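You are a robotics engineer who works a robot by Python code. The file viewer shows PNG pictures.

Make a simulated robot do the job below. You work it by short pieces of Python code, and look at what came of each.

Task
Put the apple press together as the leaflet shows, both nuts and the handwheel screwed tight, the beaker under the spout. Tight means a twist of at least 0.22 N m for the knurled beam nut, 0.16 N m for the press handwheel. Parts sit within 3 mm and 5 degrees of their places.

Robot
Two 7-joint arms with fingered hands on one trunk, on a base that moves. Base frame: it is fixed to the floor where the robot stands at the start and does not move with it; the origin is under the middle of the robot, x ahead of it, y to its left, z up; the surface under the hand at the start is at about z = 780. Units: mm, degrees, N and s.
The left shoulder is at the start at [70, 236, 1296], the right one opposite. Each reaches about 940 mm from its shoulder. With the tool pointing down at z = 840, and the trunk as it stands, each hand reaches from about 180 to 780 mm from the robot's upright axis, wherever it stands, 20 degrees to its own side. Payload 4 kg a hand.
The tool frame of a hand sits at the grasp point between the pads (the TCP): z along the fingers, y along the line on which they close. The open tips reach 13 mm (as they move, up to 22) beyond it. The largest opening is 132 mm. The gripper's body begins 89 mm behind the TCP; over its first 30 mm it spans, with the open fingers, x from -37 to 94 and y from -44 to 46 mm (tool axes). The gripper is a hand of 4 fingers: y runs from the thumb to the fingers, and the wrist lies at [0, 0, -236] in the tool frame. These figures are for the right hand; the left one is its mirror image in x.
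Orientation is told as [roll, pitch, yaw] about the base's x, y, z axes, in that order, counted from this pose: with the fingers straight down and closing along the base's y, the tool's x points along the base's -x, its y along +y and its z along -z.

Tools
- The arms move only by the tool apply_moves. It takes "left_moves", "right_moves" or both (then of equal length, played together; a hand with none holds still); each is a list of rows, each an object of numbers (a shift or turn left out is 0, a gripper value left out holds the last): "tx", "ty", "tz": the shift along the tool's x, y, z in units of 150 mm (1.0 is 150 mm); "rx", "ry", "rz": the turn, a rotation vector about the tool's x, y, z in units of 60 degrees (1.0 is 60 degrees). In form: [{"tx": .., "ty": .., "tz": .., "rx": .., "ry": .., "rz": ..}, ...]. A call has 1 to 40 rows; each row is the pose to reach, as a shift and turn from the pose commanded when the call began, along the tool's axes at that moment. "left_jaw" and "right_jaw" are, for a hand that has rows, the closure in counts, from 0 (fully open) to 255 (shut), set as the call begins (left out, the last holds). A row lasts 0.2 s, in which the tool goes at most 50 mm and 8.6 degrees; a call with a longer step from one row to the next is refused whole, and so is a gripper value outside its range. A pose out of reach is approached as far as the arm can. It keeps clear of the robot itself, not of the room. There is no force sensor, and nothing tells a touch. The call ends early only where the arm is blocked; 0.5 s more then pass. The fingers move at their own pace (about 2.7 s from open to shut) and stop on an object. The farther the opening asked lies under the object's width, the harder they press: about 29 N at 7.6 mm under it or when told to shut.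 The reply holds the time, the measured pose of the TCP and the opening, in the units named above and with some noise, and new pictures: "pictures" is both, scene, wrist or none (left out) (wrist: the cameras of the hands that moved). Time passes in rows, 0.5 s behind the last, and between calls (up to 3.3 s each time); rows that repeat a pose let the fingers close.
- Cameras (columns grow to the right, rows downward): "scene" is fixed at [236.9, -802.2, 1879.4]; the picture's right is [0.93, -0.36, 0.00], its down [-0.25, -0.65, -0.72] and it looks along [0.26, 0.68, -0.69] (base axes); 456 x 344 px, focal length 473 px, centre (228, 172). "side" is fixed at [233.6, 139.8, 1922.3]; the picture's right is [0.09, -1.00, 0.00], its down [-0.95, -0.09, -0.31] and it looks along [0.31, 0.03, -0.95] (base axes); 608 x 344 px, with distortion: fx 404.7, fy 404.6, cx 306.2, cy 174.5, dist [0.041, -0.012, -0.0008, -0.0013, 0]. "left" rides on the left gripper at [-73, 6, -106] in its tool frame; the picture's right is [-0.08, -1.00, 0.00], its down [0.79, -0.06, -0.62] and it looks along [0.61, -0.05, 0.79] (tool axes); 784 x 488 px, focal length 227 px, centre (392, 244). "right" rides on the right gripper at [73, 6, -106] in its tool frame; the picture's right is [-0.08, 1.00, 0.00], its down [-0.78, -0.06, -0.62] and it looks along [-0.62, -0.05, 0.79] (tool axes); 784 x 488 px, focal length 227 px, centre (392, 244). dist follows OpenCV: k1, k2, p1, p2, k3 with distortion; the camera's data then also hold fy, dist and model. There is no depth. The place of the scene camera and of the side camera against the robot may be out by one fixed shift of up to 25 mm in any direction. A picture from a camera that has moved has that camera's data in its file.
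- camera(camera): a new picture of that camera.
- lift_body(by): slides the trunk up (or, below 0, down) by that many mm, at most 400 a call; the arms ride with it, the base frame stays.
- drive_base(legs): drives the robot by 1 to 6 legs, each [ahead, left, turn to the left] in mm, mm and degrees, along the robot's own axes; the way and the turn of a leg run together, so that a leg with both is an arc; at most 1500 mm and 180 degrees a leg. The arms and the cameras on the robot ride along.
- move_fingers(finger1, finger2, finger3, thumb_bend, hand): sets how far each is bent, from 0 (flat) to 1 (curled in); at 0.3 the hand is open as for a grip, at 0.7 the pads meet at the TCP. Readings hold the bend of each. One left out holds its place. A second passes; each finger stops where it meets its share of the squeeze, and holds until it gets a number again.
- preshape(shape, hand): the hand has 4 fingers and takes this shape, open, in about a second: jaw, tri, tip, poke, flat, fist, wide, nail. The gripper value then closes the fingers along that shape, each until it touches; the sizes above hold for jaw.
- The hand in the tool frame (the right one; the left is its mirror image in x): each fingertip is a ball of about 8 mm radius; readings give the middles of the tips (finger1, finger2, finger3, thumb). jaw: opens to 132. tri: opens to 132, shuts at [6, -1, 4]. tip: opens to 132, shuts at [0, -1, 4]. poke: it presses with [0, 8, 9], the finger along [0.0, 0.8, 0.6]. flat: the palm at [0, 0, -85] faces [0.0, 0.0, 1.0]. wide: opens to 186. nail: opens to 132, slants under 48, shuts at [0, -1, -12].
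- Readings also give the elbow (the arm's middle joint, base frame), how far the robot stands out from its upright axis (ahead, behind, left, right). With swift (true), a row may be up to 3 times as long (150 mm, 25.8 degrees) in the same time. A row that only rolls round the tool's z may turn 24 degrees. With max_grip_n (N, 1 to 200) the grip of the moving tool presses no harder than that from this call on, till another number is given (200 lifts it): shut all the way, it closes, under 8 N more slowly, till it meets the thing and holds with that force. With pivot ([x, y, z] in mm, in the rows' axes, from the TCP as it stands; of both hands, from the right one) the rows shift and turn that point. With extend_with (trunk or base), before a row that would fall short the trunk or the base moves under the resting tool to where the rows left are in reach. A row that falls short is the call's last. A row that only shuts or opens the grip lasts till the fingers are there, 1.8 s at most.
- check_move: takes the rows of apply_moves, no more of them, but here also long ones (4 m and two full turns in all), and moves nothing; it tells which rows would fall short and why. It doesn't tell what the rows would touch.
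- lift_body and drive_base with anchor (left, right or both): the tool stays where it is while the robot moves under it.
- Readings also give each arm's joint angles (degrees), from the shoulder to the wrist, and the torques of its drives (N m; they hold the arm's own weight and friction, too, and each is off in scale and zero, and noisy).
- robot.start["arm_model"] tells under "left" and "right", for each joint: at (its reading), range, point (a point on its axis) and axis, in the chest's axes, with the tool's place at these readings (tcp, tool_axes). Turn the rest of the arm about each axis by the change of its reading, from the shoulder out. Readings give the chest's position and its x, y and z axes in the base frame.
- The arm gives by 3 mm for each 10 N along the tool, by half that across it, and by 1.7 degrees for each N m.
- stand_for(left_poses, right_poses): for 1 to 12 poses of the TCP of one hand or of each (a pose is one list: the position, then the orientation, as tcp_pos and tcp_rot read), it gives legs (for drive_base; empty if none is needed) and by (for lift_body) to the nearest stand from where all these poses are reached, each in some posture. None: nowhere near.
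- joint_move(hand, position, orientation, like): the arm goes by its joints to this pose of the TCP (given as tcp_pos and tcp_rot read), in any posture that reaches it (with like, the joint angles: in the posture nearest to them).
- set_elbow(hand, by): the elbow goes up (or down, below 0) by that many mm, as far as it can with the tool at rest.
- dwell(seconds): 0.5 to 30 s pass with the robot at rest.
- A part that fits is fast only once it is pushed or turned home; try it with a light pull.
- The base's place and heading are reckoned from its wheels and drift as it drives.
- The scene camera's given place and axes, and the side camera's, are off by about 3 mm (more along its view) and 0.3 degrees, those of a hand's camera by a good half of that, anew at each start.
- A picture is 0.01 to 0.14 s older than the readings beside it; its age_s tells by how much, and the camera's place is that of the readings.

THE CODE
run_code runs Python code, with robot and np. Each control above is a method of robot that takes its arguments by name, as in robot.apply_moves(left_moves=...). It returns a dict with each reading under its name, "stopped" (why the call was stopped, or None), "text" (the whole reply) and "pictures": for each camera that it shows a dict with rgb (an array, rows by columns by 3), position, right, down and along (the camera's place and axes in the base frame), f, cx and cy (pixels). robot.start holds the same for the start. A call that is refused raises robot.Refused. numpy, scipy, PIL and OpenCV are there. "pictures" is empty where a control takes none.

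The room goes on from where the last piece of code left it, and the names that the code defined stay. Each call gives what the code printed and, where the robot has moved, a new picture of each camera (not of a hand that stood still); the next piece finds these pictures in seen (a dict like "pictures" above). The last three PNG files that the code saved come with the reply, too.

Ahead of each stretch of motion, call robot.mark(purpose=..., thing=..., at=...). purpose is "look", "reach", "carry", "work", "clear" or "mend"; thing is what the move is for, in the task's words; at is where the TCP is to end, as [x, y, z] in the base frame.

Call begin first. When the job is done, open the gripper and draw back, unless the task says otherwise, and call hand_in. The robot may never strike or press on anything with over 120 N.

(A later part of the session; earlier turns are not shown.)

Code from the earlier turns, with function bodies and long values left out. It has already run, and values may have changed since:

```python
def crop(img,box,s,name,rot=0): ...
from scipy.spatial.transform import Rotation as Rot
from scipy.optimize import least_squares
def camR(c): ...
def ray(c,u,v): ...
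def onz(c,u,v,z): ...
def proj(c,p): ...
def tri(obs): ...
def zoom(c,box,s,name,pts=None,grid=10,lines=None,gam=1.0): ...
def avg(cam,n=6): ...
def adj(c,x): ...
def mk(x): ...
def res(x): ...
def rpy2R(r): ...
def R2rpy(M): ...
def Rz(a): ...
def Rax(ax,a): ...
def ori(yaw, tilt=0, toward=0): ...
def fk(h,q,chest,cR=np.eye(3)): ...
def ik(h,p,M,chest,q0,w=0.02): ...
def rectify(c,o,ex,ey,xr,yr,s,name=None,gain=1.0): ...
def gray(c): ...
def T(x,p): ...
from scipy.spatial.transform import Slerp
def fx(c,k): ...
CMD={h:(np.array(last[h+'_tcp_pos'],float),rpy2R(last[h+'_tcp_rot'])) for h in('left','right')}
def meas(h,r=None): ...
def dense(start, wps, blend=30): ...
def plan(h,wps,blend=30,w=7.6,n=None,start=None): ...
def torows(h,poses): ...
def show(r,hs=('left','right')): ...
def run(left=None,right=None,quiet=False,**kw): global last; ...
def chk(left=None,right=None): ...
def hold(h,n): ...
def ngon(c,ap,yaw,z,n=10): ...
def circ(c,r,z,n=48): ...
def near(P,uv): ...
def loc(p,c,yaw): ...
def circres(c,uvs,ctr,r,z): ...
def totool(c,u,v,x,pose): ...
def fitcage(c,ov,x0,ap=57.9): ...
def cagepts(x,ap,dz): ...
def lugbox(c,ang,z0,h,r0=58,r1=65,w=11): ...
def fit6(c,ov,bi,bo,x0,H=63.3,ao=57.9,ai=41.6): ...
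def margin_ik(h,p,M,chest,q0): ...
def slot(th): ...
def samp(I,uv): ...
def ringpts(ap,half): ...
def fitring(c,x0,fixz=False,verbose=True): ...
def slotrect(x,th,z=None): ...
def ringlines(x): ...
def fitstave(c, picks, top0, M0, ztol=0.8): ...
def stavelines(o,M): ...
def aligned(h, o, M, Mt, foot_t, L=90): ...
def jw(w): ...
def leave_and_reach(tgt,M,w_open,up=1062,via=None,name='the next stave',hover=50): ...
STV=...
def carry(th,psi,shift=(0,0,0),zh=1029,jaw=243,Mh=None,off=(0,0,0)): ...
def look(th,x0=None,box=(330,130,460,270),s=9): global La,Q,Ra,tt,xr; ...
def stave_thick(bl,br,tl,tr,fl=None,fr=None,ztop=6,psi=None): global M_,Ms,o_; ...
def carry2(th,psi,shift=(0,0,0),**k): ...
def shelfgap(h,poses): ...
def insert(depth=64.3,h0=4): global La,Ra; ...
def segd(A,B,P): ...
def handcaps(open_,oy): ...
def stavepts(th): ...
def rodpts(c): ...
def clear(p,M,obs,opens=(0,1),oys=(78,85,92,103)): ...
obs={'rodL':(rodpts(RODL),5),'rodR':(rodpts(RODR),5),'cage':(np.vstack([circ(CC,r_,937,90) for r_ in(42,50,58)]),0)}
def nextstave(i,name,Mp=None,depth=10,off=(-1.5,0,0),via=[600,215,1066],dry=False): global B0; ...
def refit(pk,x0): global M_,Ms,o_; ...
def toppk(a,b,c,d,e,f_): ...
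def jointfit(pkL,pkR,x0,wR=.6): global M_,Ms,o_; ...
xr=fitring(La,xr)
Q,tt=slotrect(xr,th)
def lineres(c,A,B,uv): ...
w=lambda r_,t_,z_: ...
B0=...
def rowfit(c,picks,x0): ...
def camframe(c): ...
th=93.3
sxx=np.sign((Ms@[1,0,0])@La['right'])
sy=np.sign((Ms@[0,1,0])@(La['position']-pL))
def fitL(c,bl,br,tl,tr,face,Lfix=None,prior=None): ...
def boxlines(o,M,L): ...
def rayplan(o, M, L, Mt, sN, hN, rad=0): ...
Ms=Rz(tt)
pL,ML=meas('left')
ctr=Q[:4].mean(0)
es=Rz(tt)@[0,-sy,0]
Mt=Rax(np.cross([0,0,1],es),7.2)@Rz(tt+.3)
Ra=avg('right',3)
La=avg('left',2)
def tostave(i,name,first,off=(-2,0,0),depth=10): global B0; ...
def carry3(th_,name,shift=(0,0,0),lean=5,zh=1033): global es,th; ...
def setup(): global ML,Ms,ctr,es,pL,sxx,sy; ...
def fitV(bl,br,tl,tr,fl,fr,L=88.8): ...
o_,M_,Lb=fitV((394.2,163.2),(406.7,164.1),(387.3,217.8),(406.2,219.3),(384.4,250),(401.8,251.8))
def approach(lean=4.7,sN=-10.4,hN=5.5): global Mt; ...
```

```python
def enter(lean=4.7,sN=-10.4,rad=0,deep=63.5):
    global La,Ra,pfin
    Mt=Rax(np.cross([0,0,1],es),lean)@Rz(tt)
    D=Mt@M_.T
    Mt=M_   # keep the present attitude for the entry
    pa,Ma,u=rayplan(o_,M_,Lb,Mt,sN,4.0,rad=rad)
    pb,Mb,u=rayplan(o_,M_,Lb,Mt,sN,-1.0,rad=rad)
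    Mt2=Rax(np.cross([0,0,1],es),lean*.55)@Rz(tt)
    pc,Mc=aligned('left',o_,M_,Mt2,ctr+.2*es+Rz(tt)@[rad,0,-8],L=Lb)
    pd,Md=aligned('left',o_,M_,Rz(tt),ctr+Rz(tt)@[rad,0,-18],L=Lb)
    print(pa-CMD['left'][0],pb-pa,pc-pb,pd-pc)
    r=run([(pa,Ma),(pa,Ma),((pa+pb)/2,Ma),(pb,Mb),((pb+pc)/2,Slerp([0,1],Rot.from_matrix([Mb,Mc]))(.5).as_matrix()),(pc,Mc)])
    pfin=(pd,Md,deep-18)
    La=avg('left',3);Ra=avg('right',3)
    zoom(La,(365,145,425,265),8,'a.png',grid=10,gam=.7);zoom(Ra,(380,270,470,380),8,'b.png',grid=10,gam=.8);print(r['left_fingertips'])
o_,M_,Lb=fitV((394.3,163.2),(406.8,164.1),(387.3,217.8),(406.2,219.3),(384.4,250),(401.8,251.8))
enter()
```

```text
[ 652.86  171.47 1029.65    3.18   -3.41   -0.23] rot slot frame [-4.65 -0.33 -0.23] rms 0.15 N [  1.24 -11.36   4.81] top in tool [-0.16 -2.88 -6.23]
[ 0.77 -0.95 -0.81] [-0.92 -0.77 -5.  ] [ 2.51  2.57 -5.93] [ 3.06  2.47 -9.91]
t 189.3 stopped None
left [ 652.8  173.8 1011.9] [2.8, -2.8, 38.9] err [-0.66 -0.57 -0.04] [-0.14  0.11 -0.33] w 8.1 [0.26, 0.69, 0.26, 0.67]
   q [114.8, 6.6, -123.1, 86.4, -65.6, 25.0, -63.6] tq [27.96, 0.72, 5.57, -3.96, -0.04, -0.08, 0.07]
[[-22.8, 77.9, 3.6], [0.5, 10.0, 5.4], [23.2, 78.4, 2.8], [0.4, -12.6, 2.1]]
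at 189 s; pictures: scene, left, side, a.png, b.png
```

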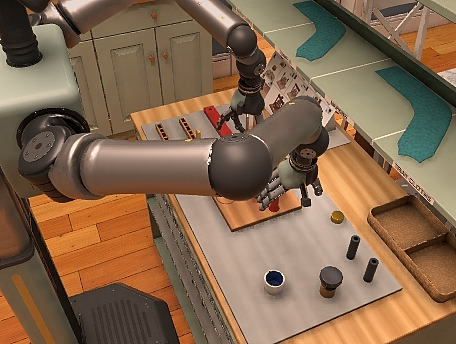

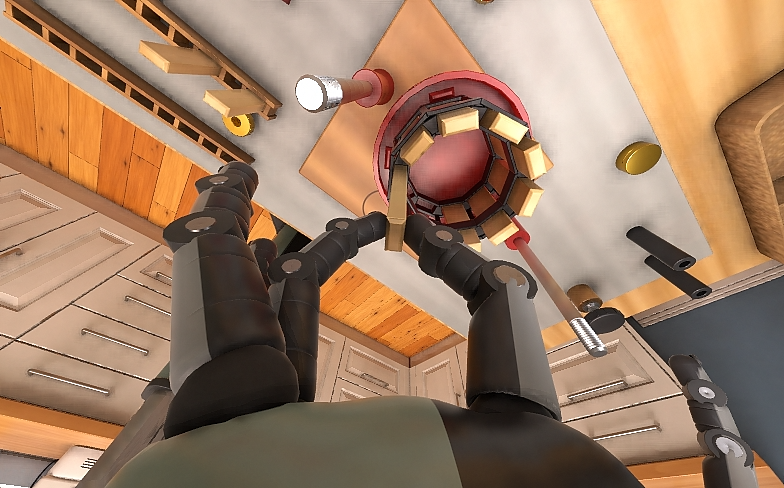

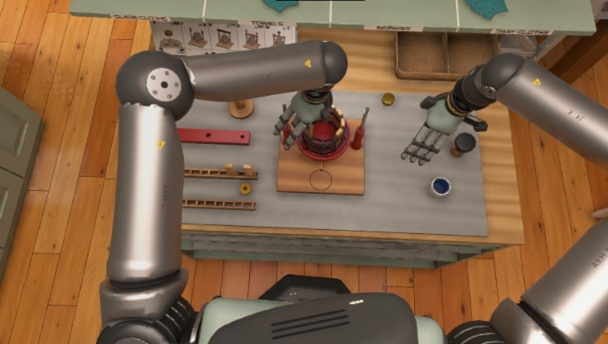

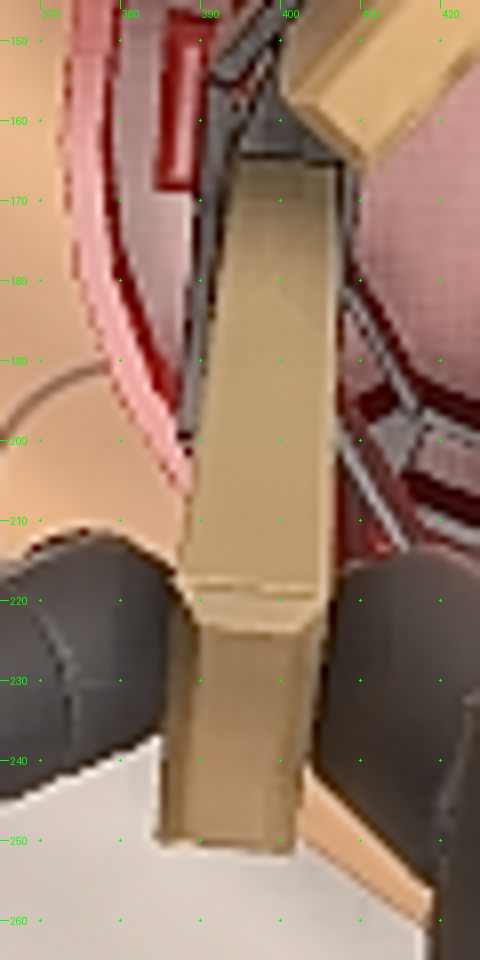

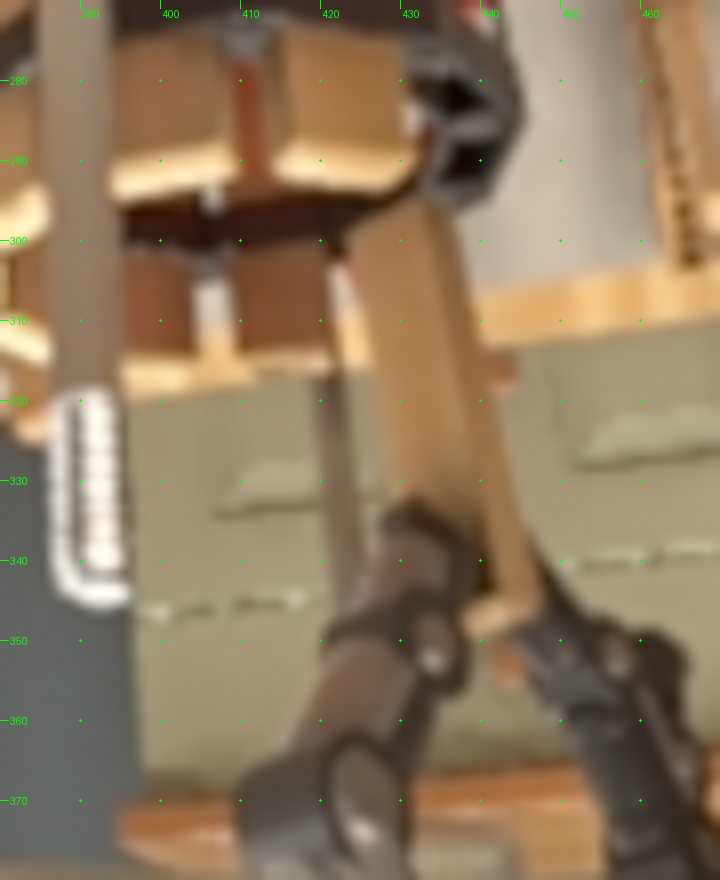

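```python
def finish():
    global La,Ra
    pd,Md,d=pfin
    r=run(plan('left',[(pd,Md,11),(pd+[0,0,-d+18],Md,14),(pd+[0,0,-d+.5],Md,9)],blend=2))
    La=avg('left',2);Ra=avg('right',3)
    zoom(La,(340,150,480,290),6,'c.png',grid=10,gam=.7);print(r['left_fingertips'])
    zoom(Ra,(360,250,470,360),7,'b.png',grid=10,gam=.8)
finish()
```

```text
t 191.0 stopped None
left [655.9 175.9 956.1] [2.9, -0.5, 39.2] err [-0.62 -0.94 -0.93] [ 0.11 -0.06 -0.03] w 8.1 [0.26, 0.69, 0.26, 0.67]
   q [108.6, 6.6, -125.2, 83.0, -62.1, 22.7, -65.3] tq [27.72, 0.32, 5.12, -4.15, 0.08, -0.13, 0.19]
[[-22.8, 77.9, 3.6], [0.5, 10.0, 5.4], [23.2, 78.4, 2.8], [0.4, -12.6, 2.1]]
at 191 s; pictures: scene, left, side, c.png, b.png
```

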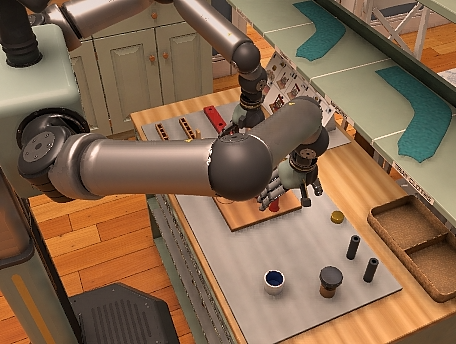

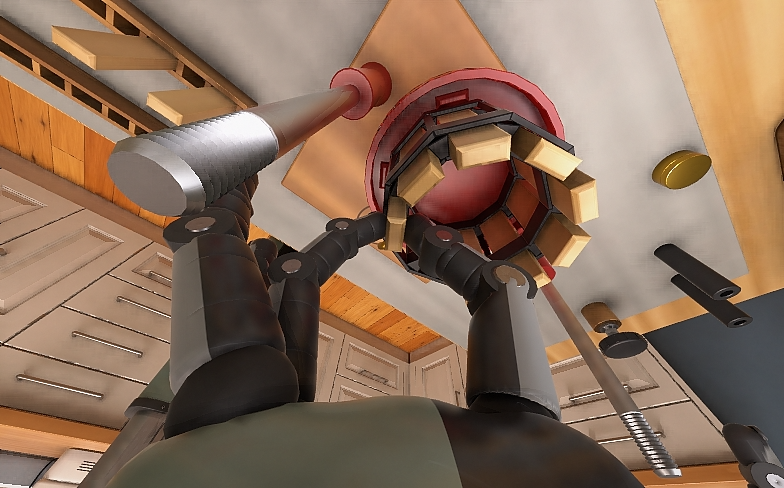

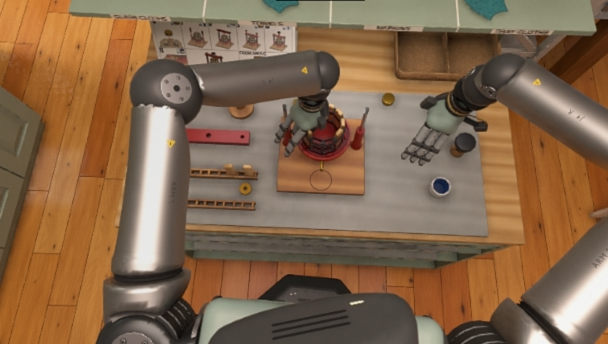

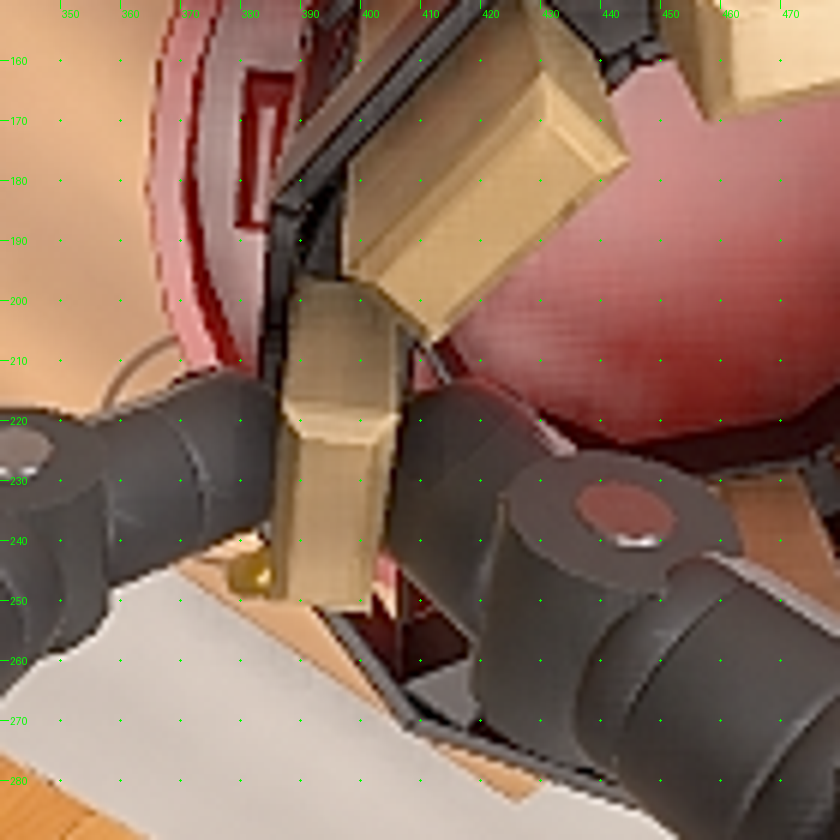

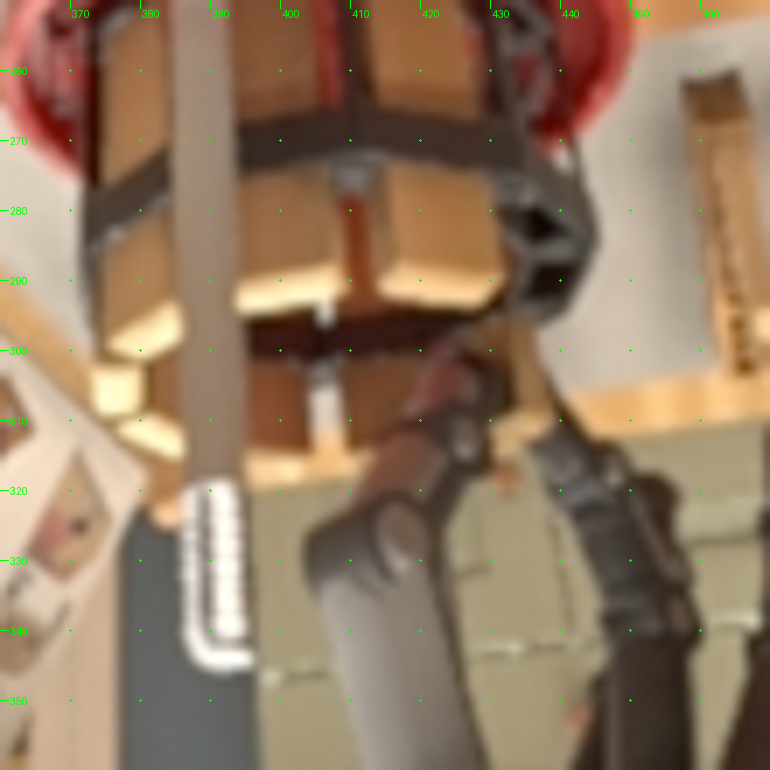

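```python
obs['s129']=(stavepts(129),0)
def tostave(i,name,off=(-2,0,0),depth=10,via=(592,225,1020)):
    global B0
    Mp=ori(92.7);p0,M0=CMD['left'];t=np.r_[STV[i],883-depth]-Mp@[0,0,4]+off
    sl=Slerp([0,1],Rot.from_matrix([M0,Mp]))
    pl=hold('left',2)+plan('left',[(p0+[0,0,25],M0,14),(p0+[-10,0,62],M0),(via,sl(.5).as_matrix()),(t+[3,-6,95],Mp),(t+[0,0,45],Mp),(t,Mp,16)],blend=25)
    g=shelfgap('left',pl);c=robot.check_move(left_moves=torows('left',pl))['text']
    mins={}
    for p,M in pl[4:]:
        for k,v in clear(p,M,obs,opens=(1,),oys=(100,)).items(): mins[k]=min(mins.get(k,999),float(v[0]))
    print(len(pl),g,c[:22],mins)
    if g>8 and c.startswith('every') and min(mins.values())>3:
        robot.mark(purpose="reach",thing=name,at=t.round().tolist())
        r=run(pl,left_jaw=jw(25))
        B0=avg('left',3);zoom(B0,(330,150,460,310),6,'a.png',grid=10,gam=.7)
        zoom(avg('right',3),(350,230,470,350),7,'b.png',grid=10,gam=.7)
tostave(3,'ninth stave')
```

```text
18 83.4 every row is in reach
 {'rodL': 33.5, 'rodR': 83.4, 'cage': 51.9, 's-87': 71.0, 's-51': 76.8, 's-15': 75.1, 's21': 64.1, 's57': 48.6, 's237': 59.0, 's93': 34.1, 's129': 28.1}
t 196.7 stopped None
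left [571.1 385.1 877. ] [0.1, -0.1, 92.6] err [ 0.4 -0.3  0. ] [ 0.1  0.1 -0.1] w 24.3 [0.01, 0.62, 0.02, 0.63]
   q [100.1, 45.3, -124.2, 107.6, -62.3, -1.2, -27.5] tq [21.95, -2.49, 7.0, -1.36, 0.02, 0.06, 0.16]
at 197 s; pictures: scene, left, side, a.png, b.png
```

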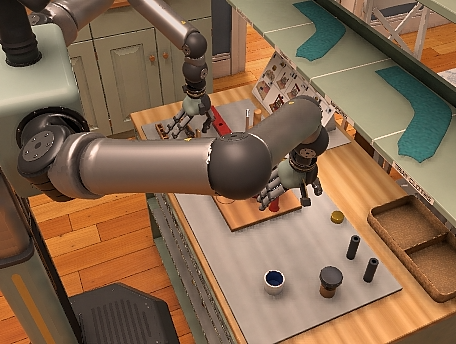

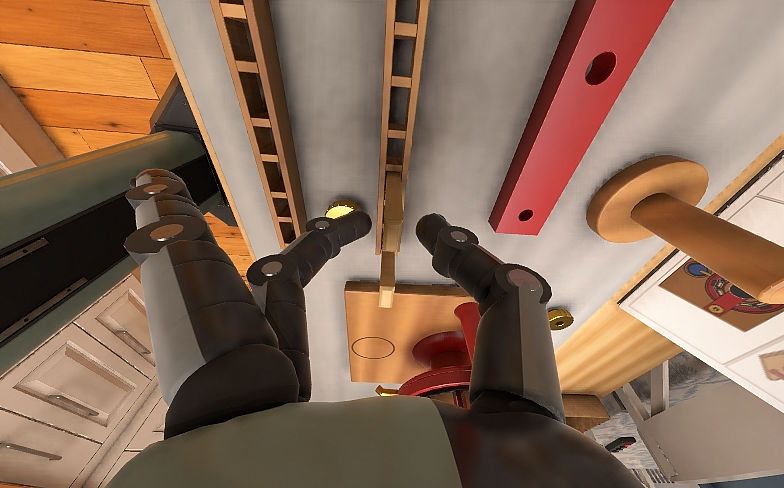

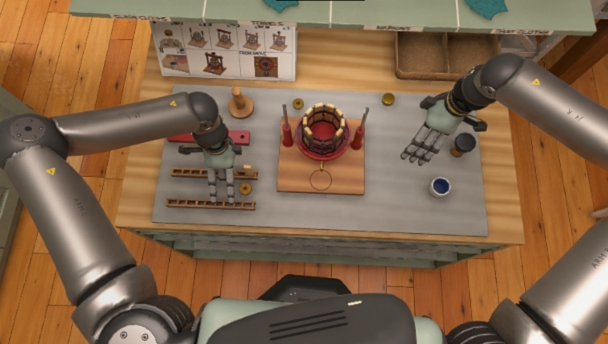

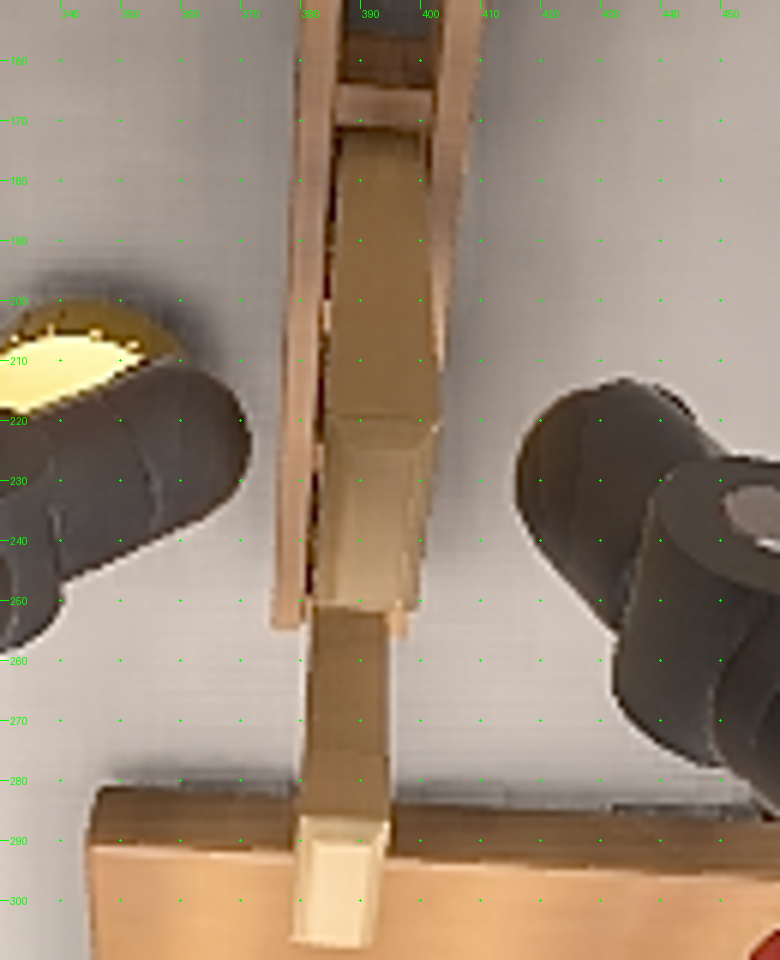

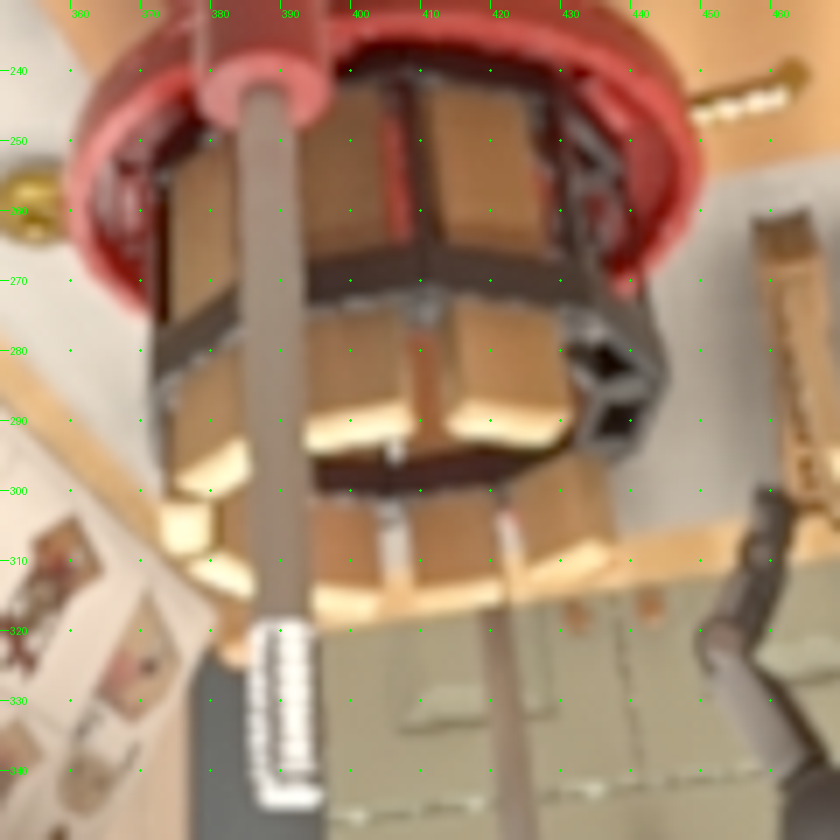

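```python
def carry3(th_,name,shift=(0,0,0),lean=5,zh=1029,roll=2.9):
    global th,es
    th=th_;psi=th-90;er=Rz(th)@[1,0,0];es=-Rz(psi)@np.array([1.,0,0])
    Mh=Rax(np.cross([0,0,1],es),lean)@rpy2R([roll,0,psi])
    foot=np.r_[689.0,137.6,0]+49.3*er-1.5*es
    e=foot+es*83.5*np.sin(np.radians(lean))+Rz(psi)@[-1.0,2.4,0]+[0,0,zh]
    p0,M0=CMD['left'];p0=p0+shift
    sl=Slerp([0,1],Rot.from_matrix([M0,Mh]))
    pl=plan('left',[(p0+[0,0,25],M0,14),(np.r_[p0[:2],1005],M0),([600,235,1066],sl(.7).as_matrix()),(np.r_[e[:2],1072],Mh),(e,Mh,16)],blend=30,start=(p0,M0))
    c=robot.check_move(left_moves=torows('left',pl))['text'];mins={}
    for p,M in pl:
        for k,v in clear(p,M,obs,opens=(0,)).items(): mins[k]=min(mins.get(k,999),float(v[0]))
    print(len(pl),shelfgap('left',pl),c[:22],e,min(mins.values()))
    if not c.startswith('every') or min(mins.values())<3: return
    r=run([(p0,M0)]*3,left_jaw=243,max_grip_n=15,quiet=True);print('grip',r['left_width'],r['left_fingertips'])
    if not 4<r['left_width']<13: return
    robot.mark(purpose="carry",thing=name+" into the cage",at=[round(foot[0]),round(foot[1]),958])
    r=run(pl+[pl[-1]]);print(r['left_fingertips'])
    look(th,x0=xr,box=(375,205,415,260),s=14)
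    zoom(La,(380,145,420,185),20,'c.png',grid=5,gam=.7,lines=[Q])
carry3(165,'ninth stave',shift=(-.5,-.5,0))
```

```text
15 125.1 every row is in reach
 [ 637.31  144.43 1029.  ] 56.0
grip 7.3 [[-22.5, 87.2, -0.6], [0.1, 10.9, 5.5], [22.0, 83.3, 1.5], [0.4, -12.6, 2.3]]
t 202.8 stopped None
left [ 637.4  144.4 1030.5] [3.0, -4.8, 75.0] err [ 0.09 -0.03  1.5 ] [-0.17  0.15  0.01] w 7.7 [0.24, 0.68, 0.24, 0.68]
   q [116.7, 1.4, -122.4, 83.9, -67.6, 30.2, -25.7] tq [27.66, 1.22, 4.91, -4.93, -0.09, -0.09, 0.12]
[[-22.8, 81.2, 1.8], [0.1, 10.9, 5.5], [22.8, 80.4, 2.7], [0.0, -11.7, 3.2]]
ring [689.9  136.08  20.5  937.32] score 35.3
slot [642.39 149.25 937.32] 164.50256824500275
at 203 s; pictures: scene, left, side, a.png, b.png, c.png
```

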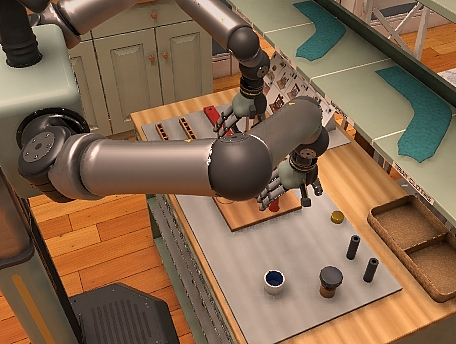

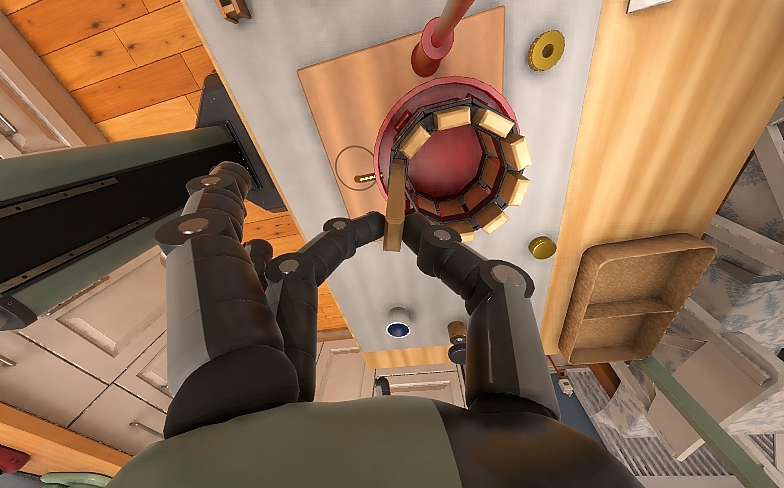

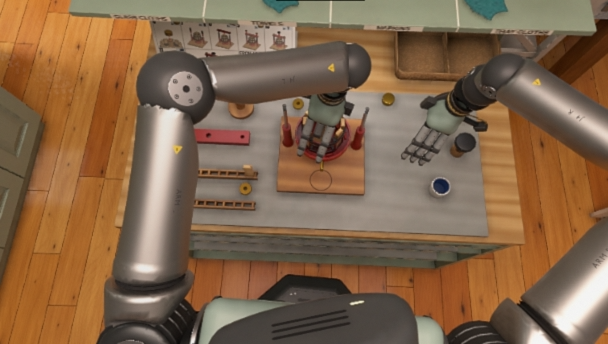

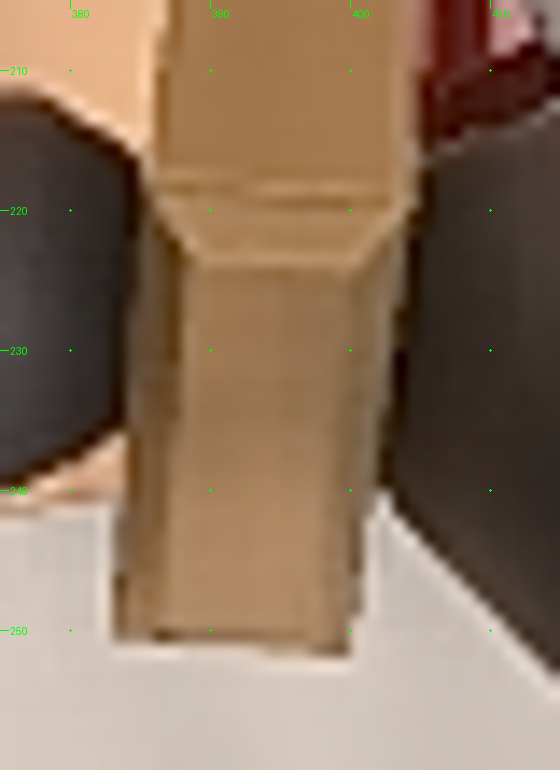

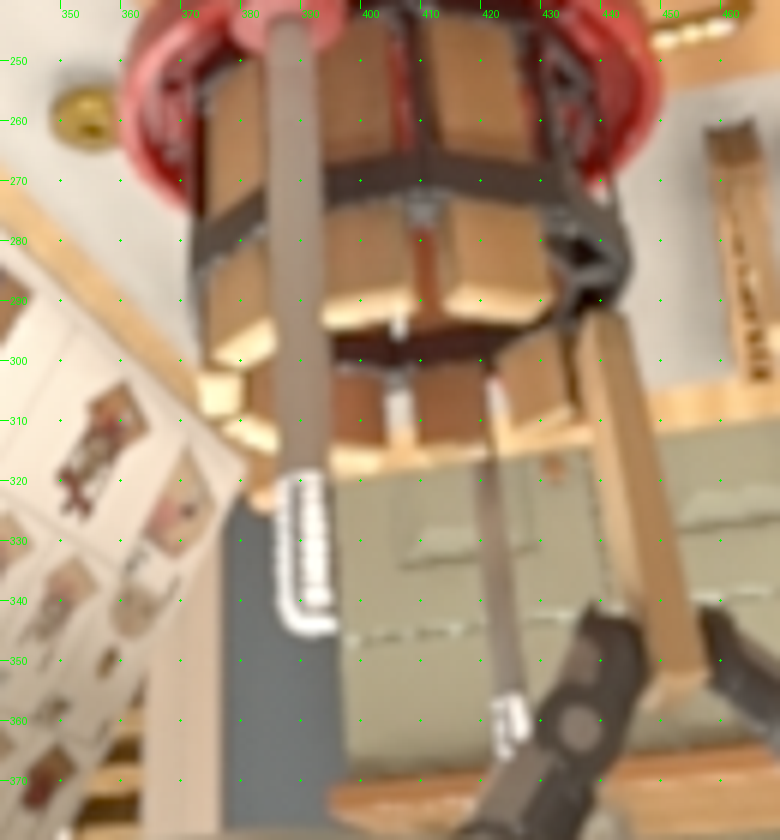

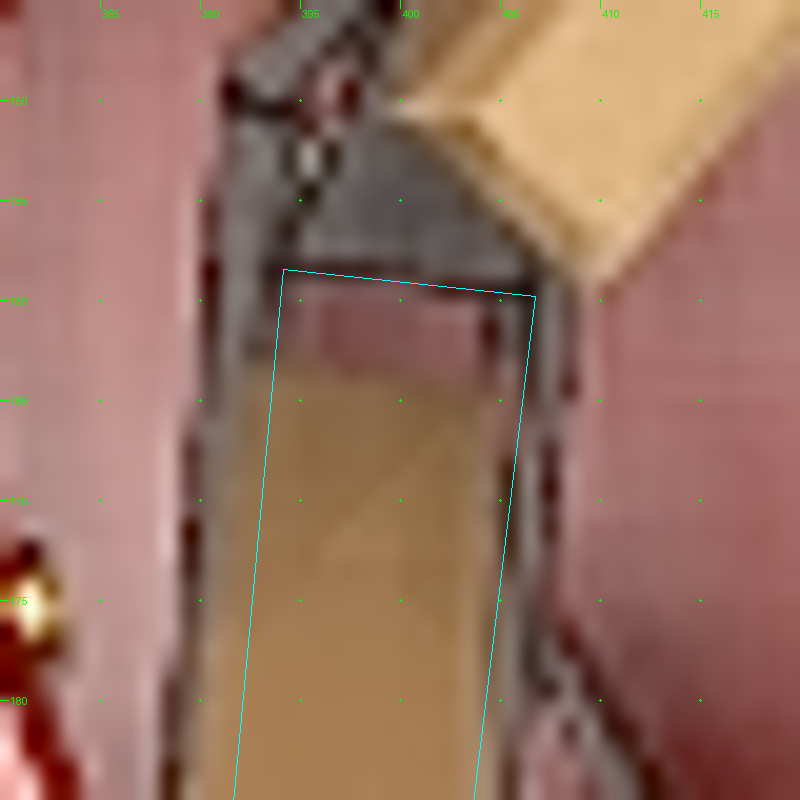

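```python
def enh(c):
    I=np.array(c['rgb'],float);Y=(I[...,1]-I[...,2])
    return np.clip(np.stack([Y*5+40,I.mean(2)*1.3,I[...,2]*1.6],2),0,255)
d=dict(La);d['rgb']=enh(La)
zoom(d,(380,145,420,185),20,'a.png',grid=5,lines=[Q])
np.set_printoptions(linewidth=200)
I=La['rgb']
for v in (160,162,163,164,165,167,170,175):
    print(v,(I[v,388:410,1]-I[v,388:410,2]).round().astype(int))
for v in (156,161,167,175):
    print(v,I[v,388:411].mean(1).round().astype(int))
```

```text
160 [5 4 3 3 3 3 3 3 3 3 3 2 3 4 3 3 3 3 3 4 6 8]
162 [6 4 4 4 7 9 9 8 6 6 5 5 5 4 4 3 3 4 4 3 4 4]
163 [ 5  4  4  7 13 18 19 17 15 13 13 12 11 10  9  8  7  6  4  3  3  4]
164 [ 5  4  4 10 20 26 28 27 25 24 24 23 22 20 18 15 12  9  5  3  3  4]
165 [ 5  4  5 11 23 30 32 31 31 31 30 30 29 28 26 22 16 10  6  4  4  4]
167 [ 6  5  8 15 27 33 34 33 33 33 33 33 33 34 32 28 18 10  5  3  4  4]
170 [ 5  5 10 22 32 36 36 36 37 37 38 38 37 36 35 30 21 10  5  4  4  4]
175 [ 5  8 18 29 36 38 39 40 40 40 40 40 39 39 38 34 23 11  5  4  4  4]
156 [121 138  40  83  82  47  16  70  61  63  51  52  45  56  57  53  54  36 105 115  90 127 145]
161 [129 124  27  83  59  54  55  71  53  61  62  63  63  74  71  76  14  56  19  84  54 102  89]
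167 [155  39  72  79  74  79  76  71  74  75  76  73  69  74  71  77  74  52  77  31  98 110  98]
175 [140  43  87  89  86  88  90  90  90  90  90  90  88  81  81  95  66  73  42  47  69  79  67]
at 203 s; pictures: a.png
```

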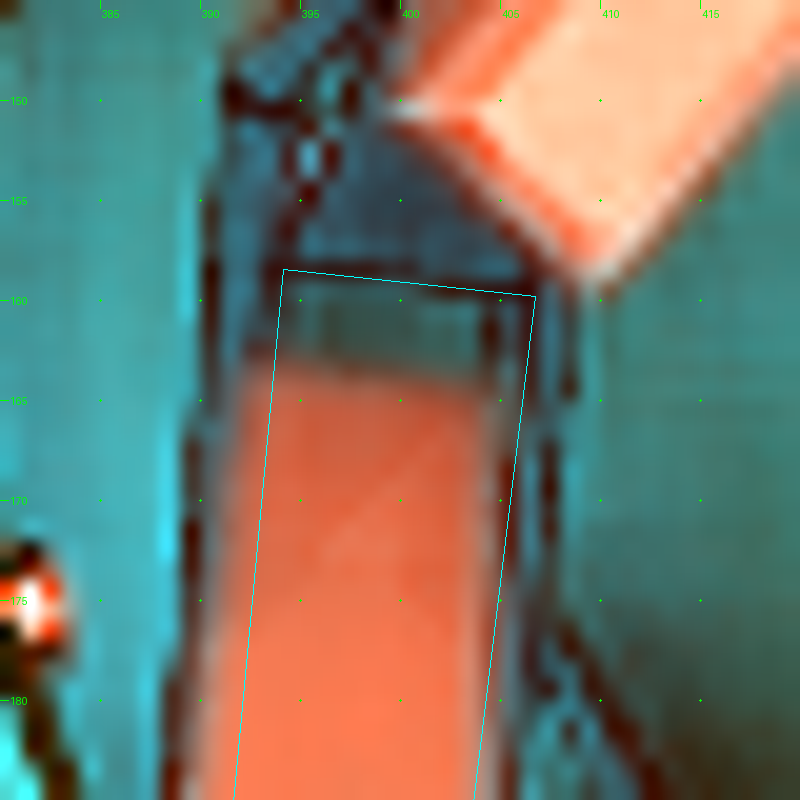

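```python
fp=((391.8,163.0),(404.0,163.9),(385.9,217.9),(404.5,219.4),(382.9,250.4),(400.1,251.8))
o_,M_,Lb=fitV(*fp)
def approach(sN=-10.4,hN=5.,rad=0):
    p1,M1,u=rayplan(o_,M_,Lb,M_,sN,hN,rad=rad);print(p1-CMD['left'][0],Rz(-tt)@u)
    r=run(plan('left',[(p1,M1,7)])+[(p1,M1)])
    look(th,x0=xr,box=(380,145,420,185),s=20)
    d=dict(La);d['rgb']=enh(La);zoom(d,(380,145,420,185),20,'c.png',grid=5,lines=[Q])
    I=La['rgb'];print('  ',np.arange(388,411))
    for v in (165,170): print(v,(I[v,388:411,1]-I[v,388:411,2]).round().astype(int))
    for v in (158,160,161,162,167): print(v,I[v,388:411].mean(1).round().astype(int))
approach(rad=.4)
```

```text
[ 639.78  142.28 1037.22    4.82   -0.53    0.19] rot slot frame [-4.79 -0.78  0.19] rms 0.15 N [  1.9  -10.96  12.33] top in tool [ 0.86 -2.49 -6.95]
[ 1.6   0.22 -7.33] [-0.    0.23 -0.97]
t 203.5 stopped None
left [ 638.   145.1 1023.6] [3.0, -4.8, 75.0] err [-0.9   0.45  1.93] [-0.17  0.15  0.01] w 7.7 [0.24, 0.68, 0.24, 0.68]
   q [115.9, 1.4, -122.6, 83.9, -67.2, 29.5, -25.5] tq [26.94, 0.71, 5.44, -5.35, -0.02, -0.19, 0.14]
ring [688.27 135.15  19.89 938.25] score 32.4
slot [640.9  148.82 938.25] 163.89471094066755
   [388 389 390 391 392 393 394 395 396 397 398 399 400 401 402 403 404 405 406 407 408 409 410]
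165 [ 5  4  4 11 19 26 26 26 25 24 23 22 22 21 20 17 12  6  0  3  3  3  4]
170 [ 5  4  7 16 23 27 27 27 27 28 28 27 27 26 26 21 13  6  2  2  3  4  4]
158 [114 132  17  89  83  38   6  83  63  52  58  57  58  58  55  57  52  54 123 120  93 109 131]
160 [116 115  24  84  79  11  42  38  36  44  70  68  66  67  65  67  68  58  61  25  66  60 110]
161 [120 115  36  74  67  23  47  71  51  37  18  10   9  17  10  21  27  30  20  32  64  65  95]
162 [119 114  45  80  62  19  58  77  58  62  45  49  46  53  49  25  37  57  45  56  58  56  87]
167 [142  37  79  68  55  60  58  55  55  54  53  51  50  49  50  53  46  88  19  70  44 106  87]
at 204 s; pictures: scene, left, side, a.png, b.png, c.png
```

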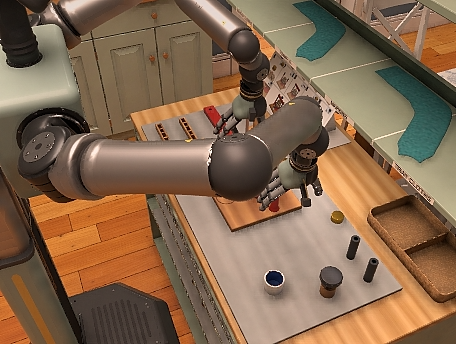

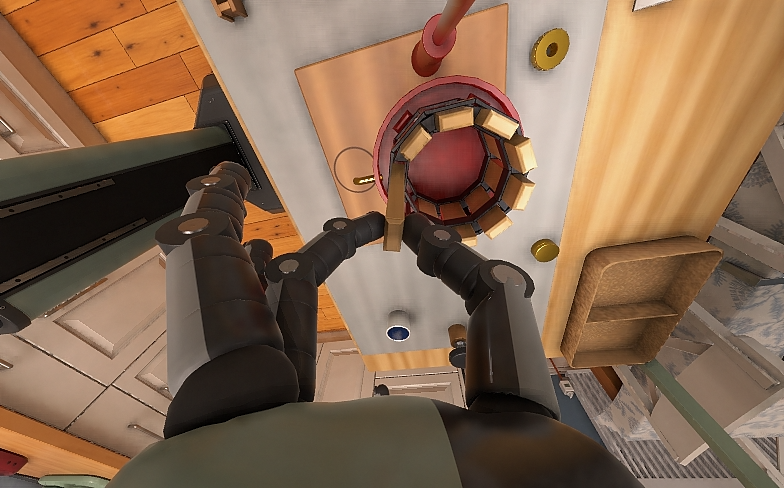

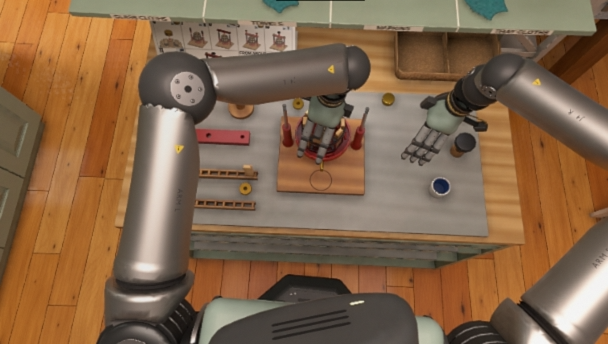

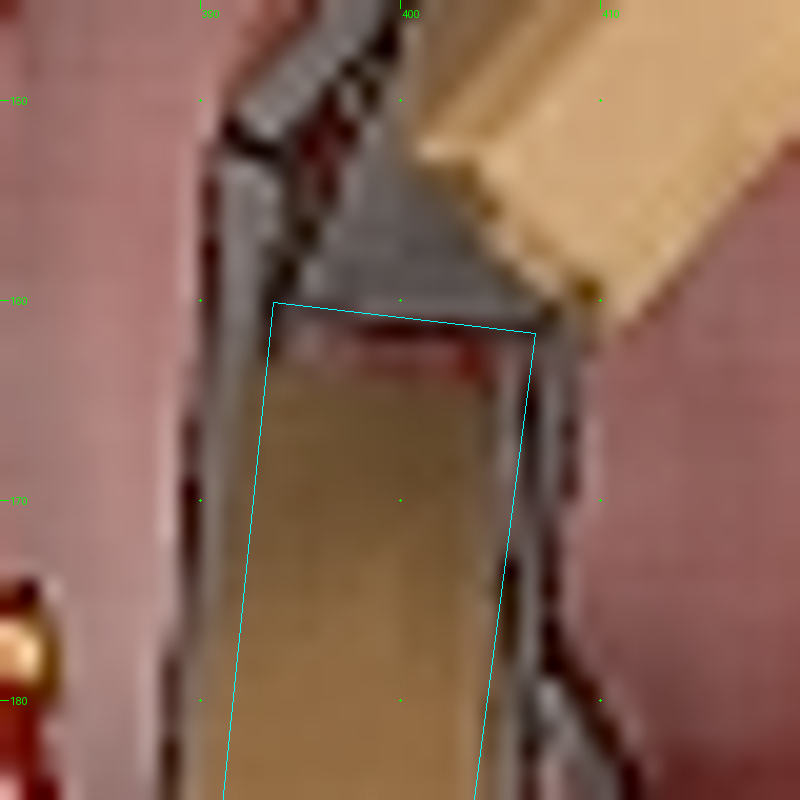

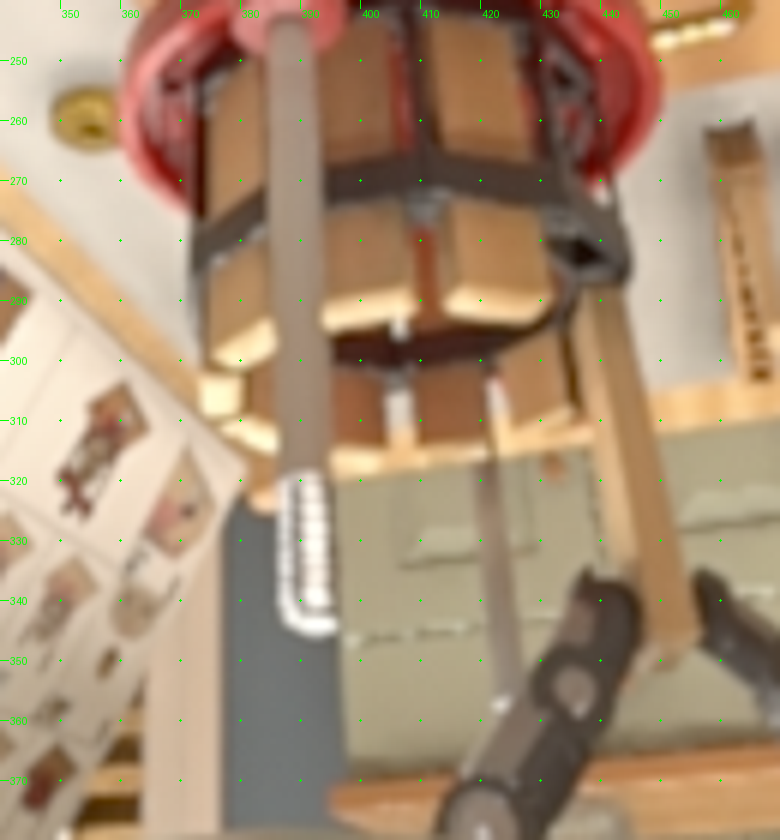

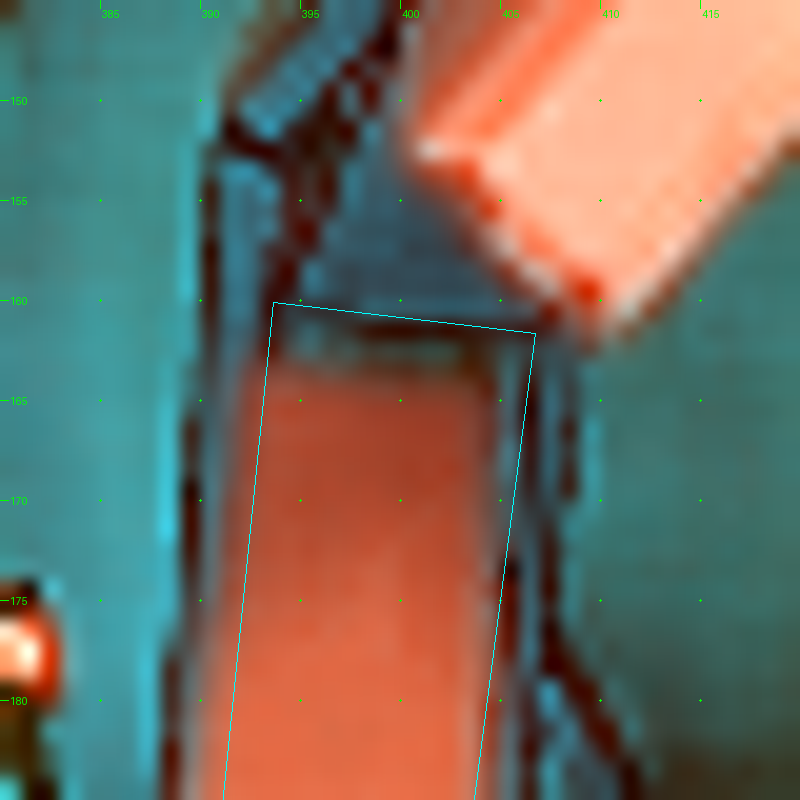

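```python
o_,M_,Lb=fitV(*fp)
approach(rad=.2,hN=4.3)
```

```text
[ 638.56  141.29 1029.17    4.8    -0.44    0.61] rot slot frame [-4.73 -0.91  0.61] rms 0.14 N [  1.71 -10.39   3.34] top in tool [ 3.06 -1.22 -5.91]
[1.72 0.59 0.96] [-0.    0.23 -0.97]
t 204.0 stopped None
left [ 640.   145.5 1022.9] [3.0, -4.8, 75.1] err [-0.63  0.26  0.27] [-0.17  0.15  0.11] w 7.7 [0.24, 0.68, 0.24, 0.68]
   q [116.0, 1.3, -122.8, 83.4, -67.3, 29.7, -25.9] tq [27.07, 0.84, 5.58, -5.44, -0.23, 0.05, 0.11]
ring [689.96 137.17  20.4  937.22] score 30.0
slot [642.47 150.43 937.22] 164.40167068367745
   [388 389 390 391 392 393 394 395 396 397 398 399 400 401 402 403 404 405 406 407 408 409 410]
165 [ 2  3  5 10 18 23 24 24 22 22 21 21 21 20 20 17 10  5  5  5  5  5  4]
170 [ 3  4 10 19 25 27 27 27 27 27 27 27 27 27 27 22 13  6  4  4  4  4  5]
158 [ 56  64  64  45  13  56  54  52  45  50  49  47  44  51  83  80  78 133 140 131 170 177 129]
160 [ 60  62  50  28  56  52  49  47  41  47  43  43  48  39  43  53  88 100 110 183 181 138  70]
161 [ 56  58  26  20  44  24  32  36  39  45  43  47  52  46  55  44  28 107 126 108 121  70  90]
162 [ 65  66  23  90  37  18  18  43  57  26  25  29   7  10  18  20   8  53 123 149  81  81  89]
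167 [ 67  48  71  37  57  55  52  49  51  49  46  48  50  48  46  47  55  44  90  99  97 101  94]
at 204 s; pictures: scene, side, a.png, b.png, c.png
```

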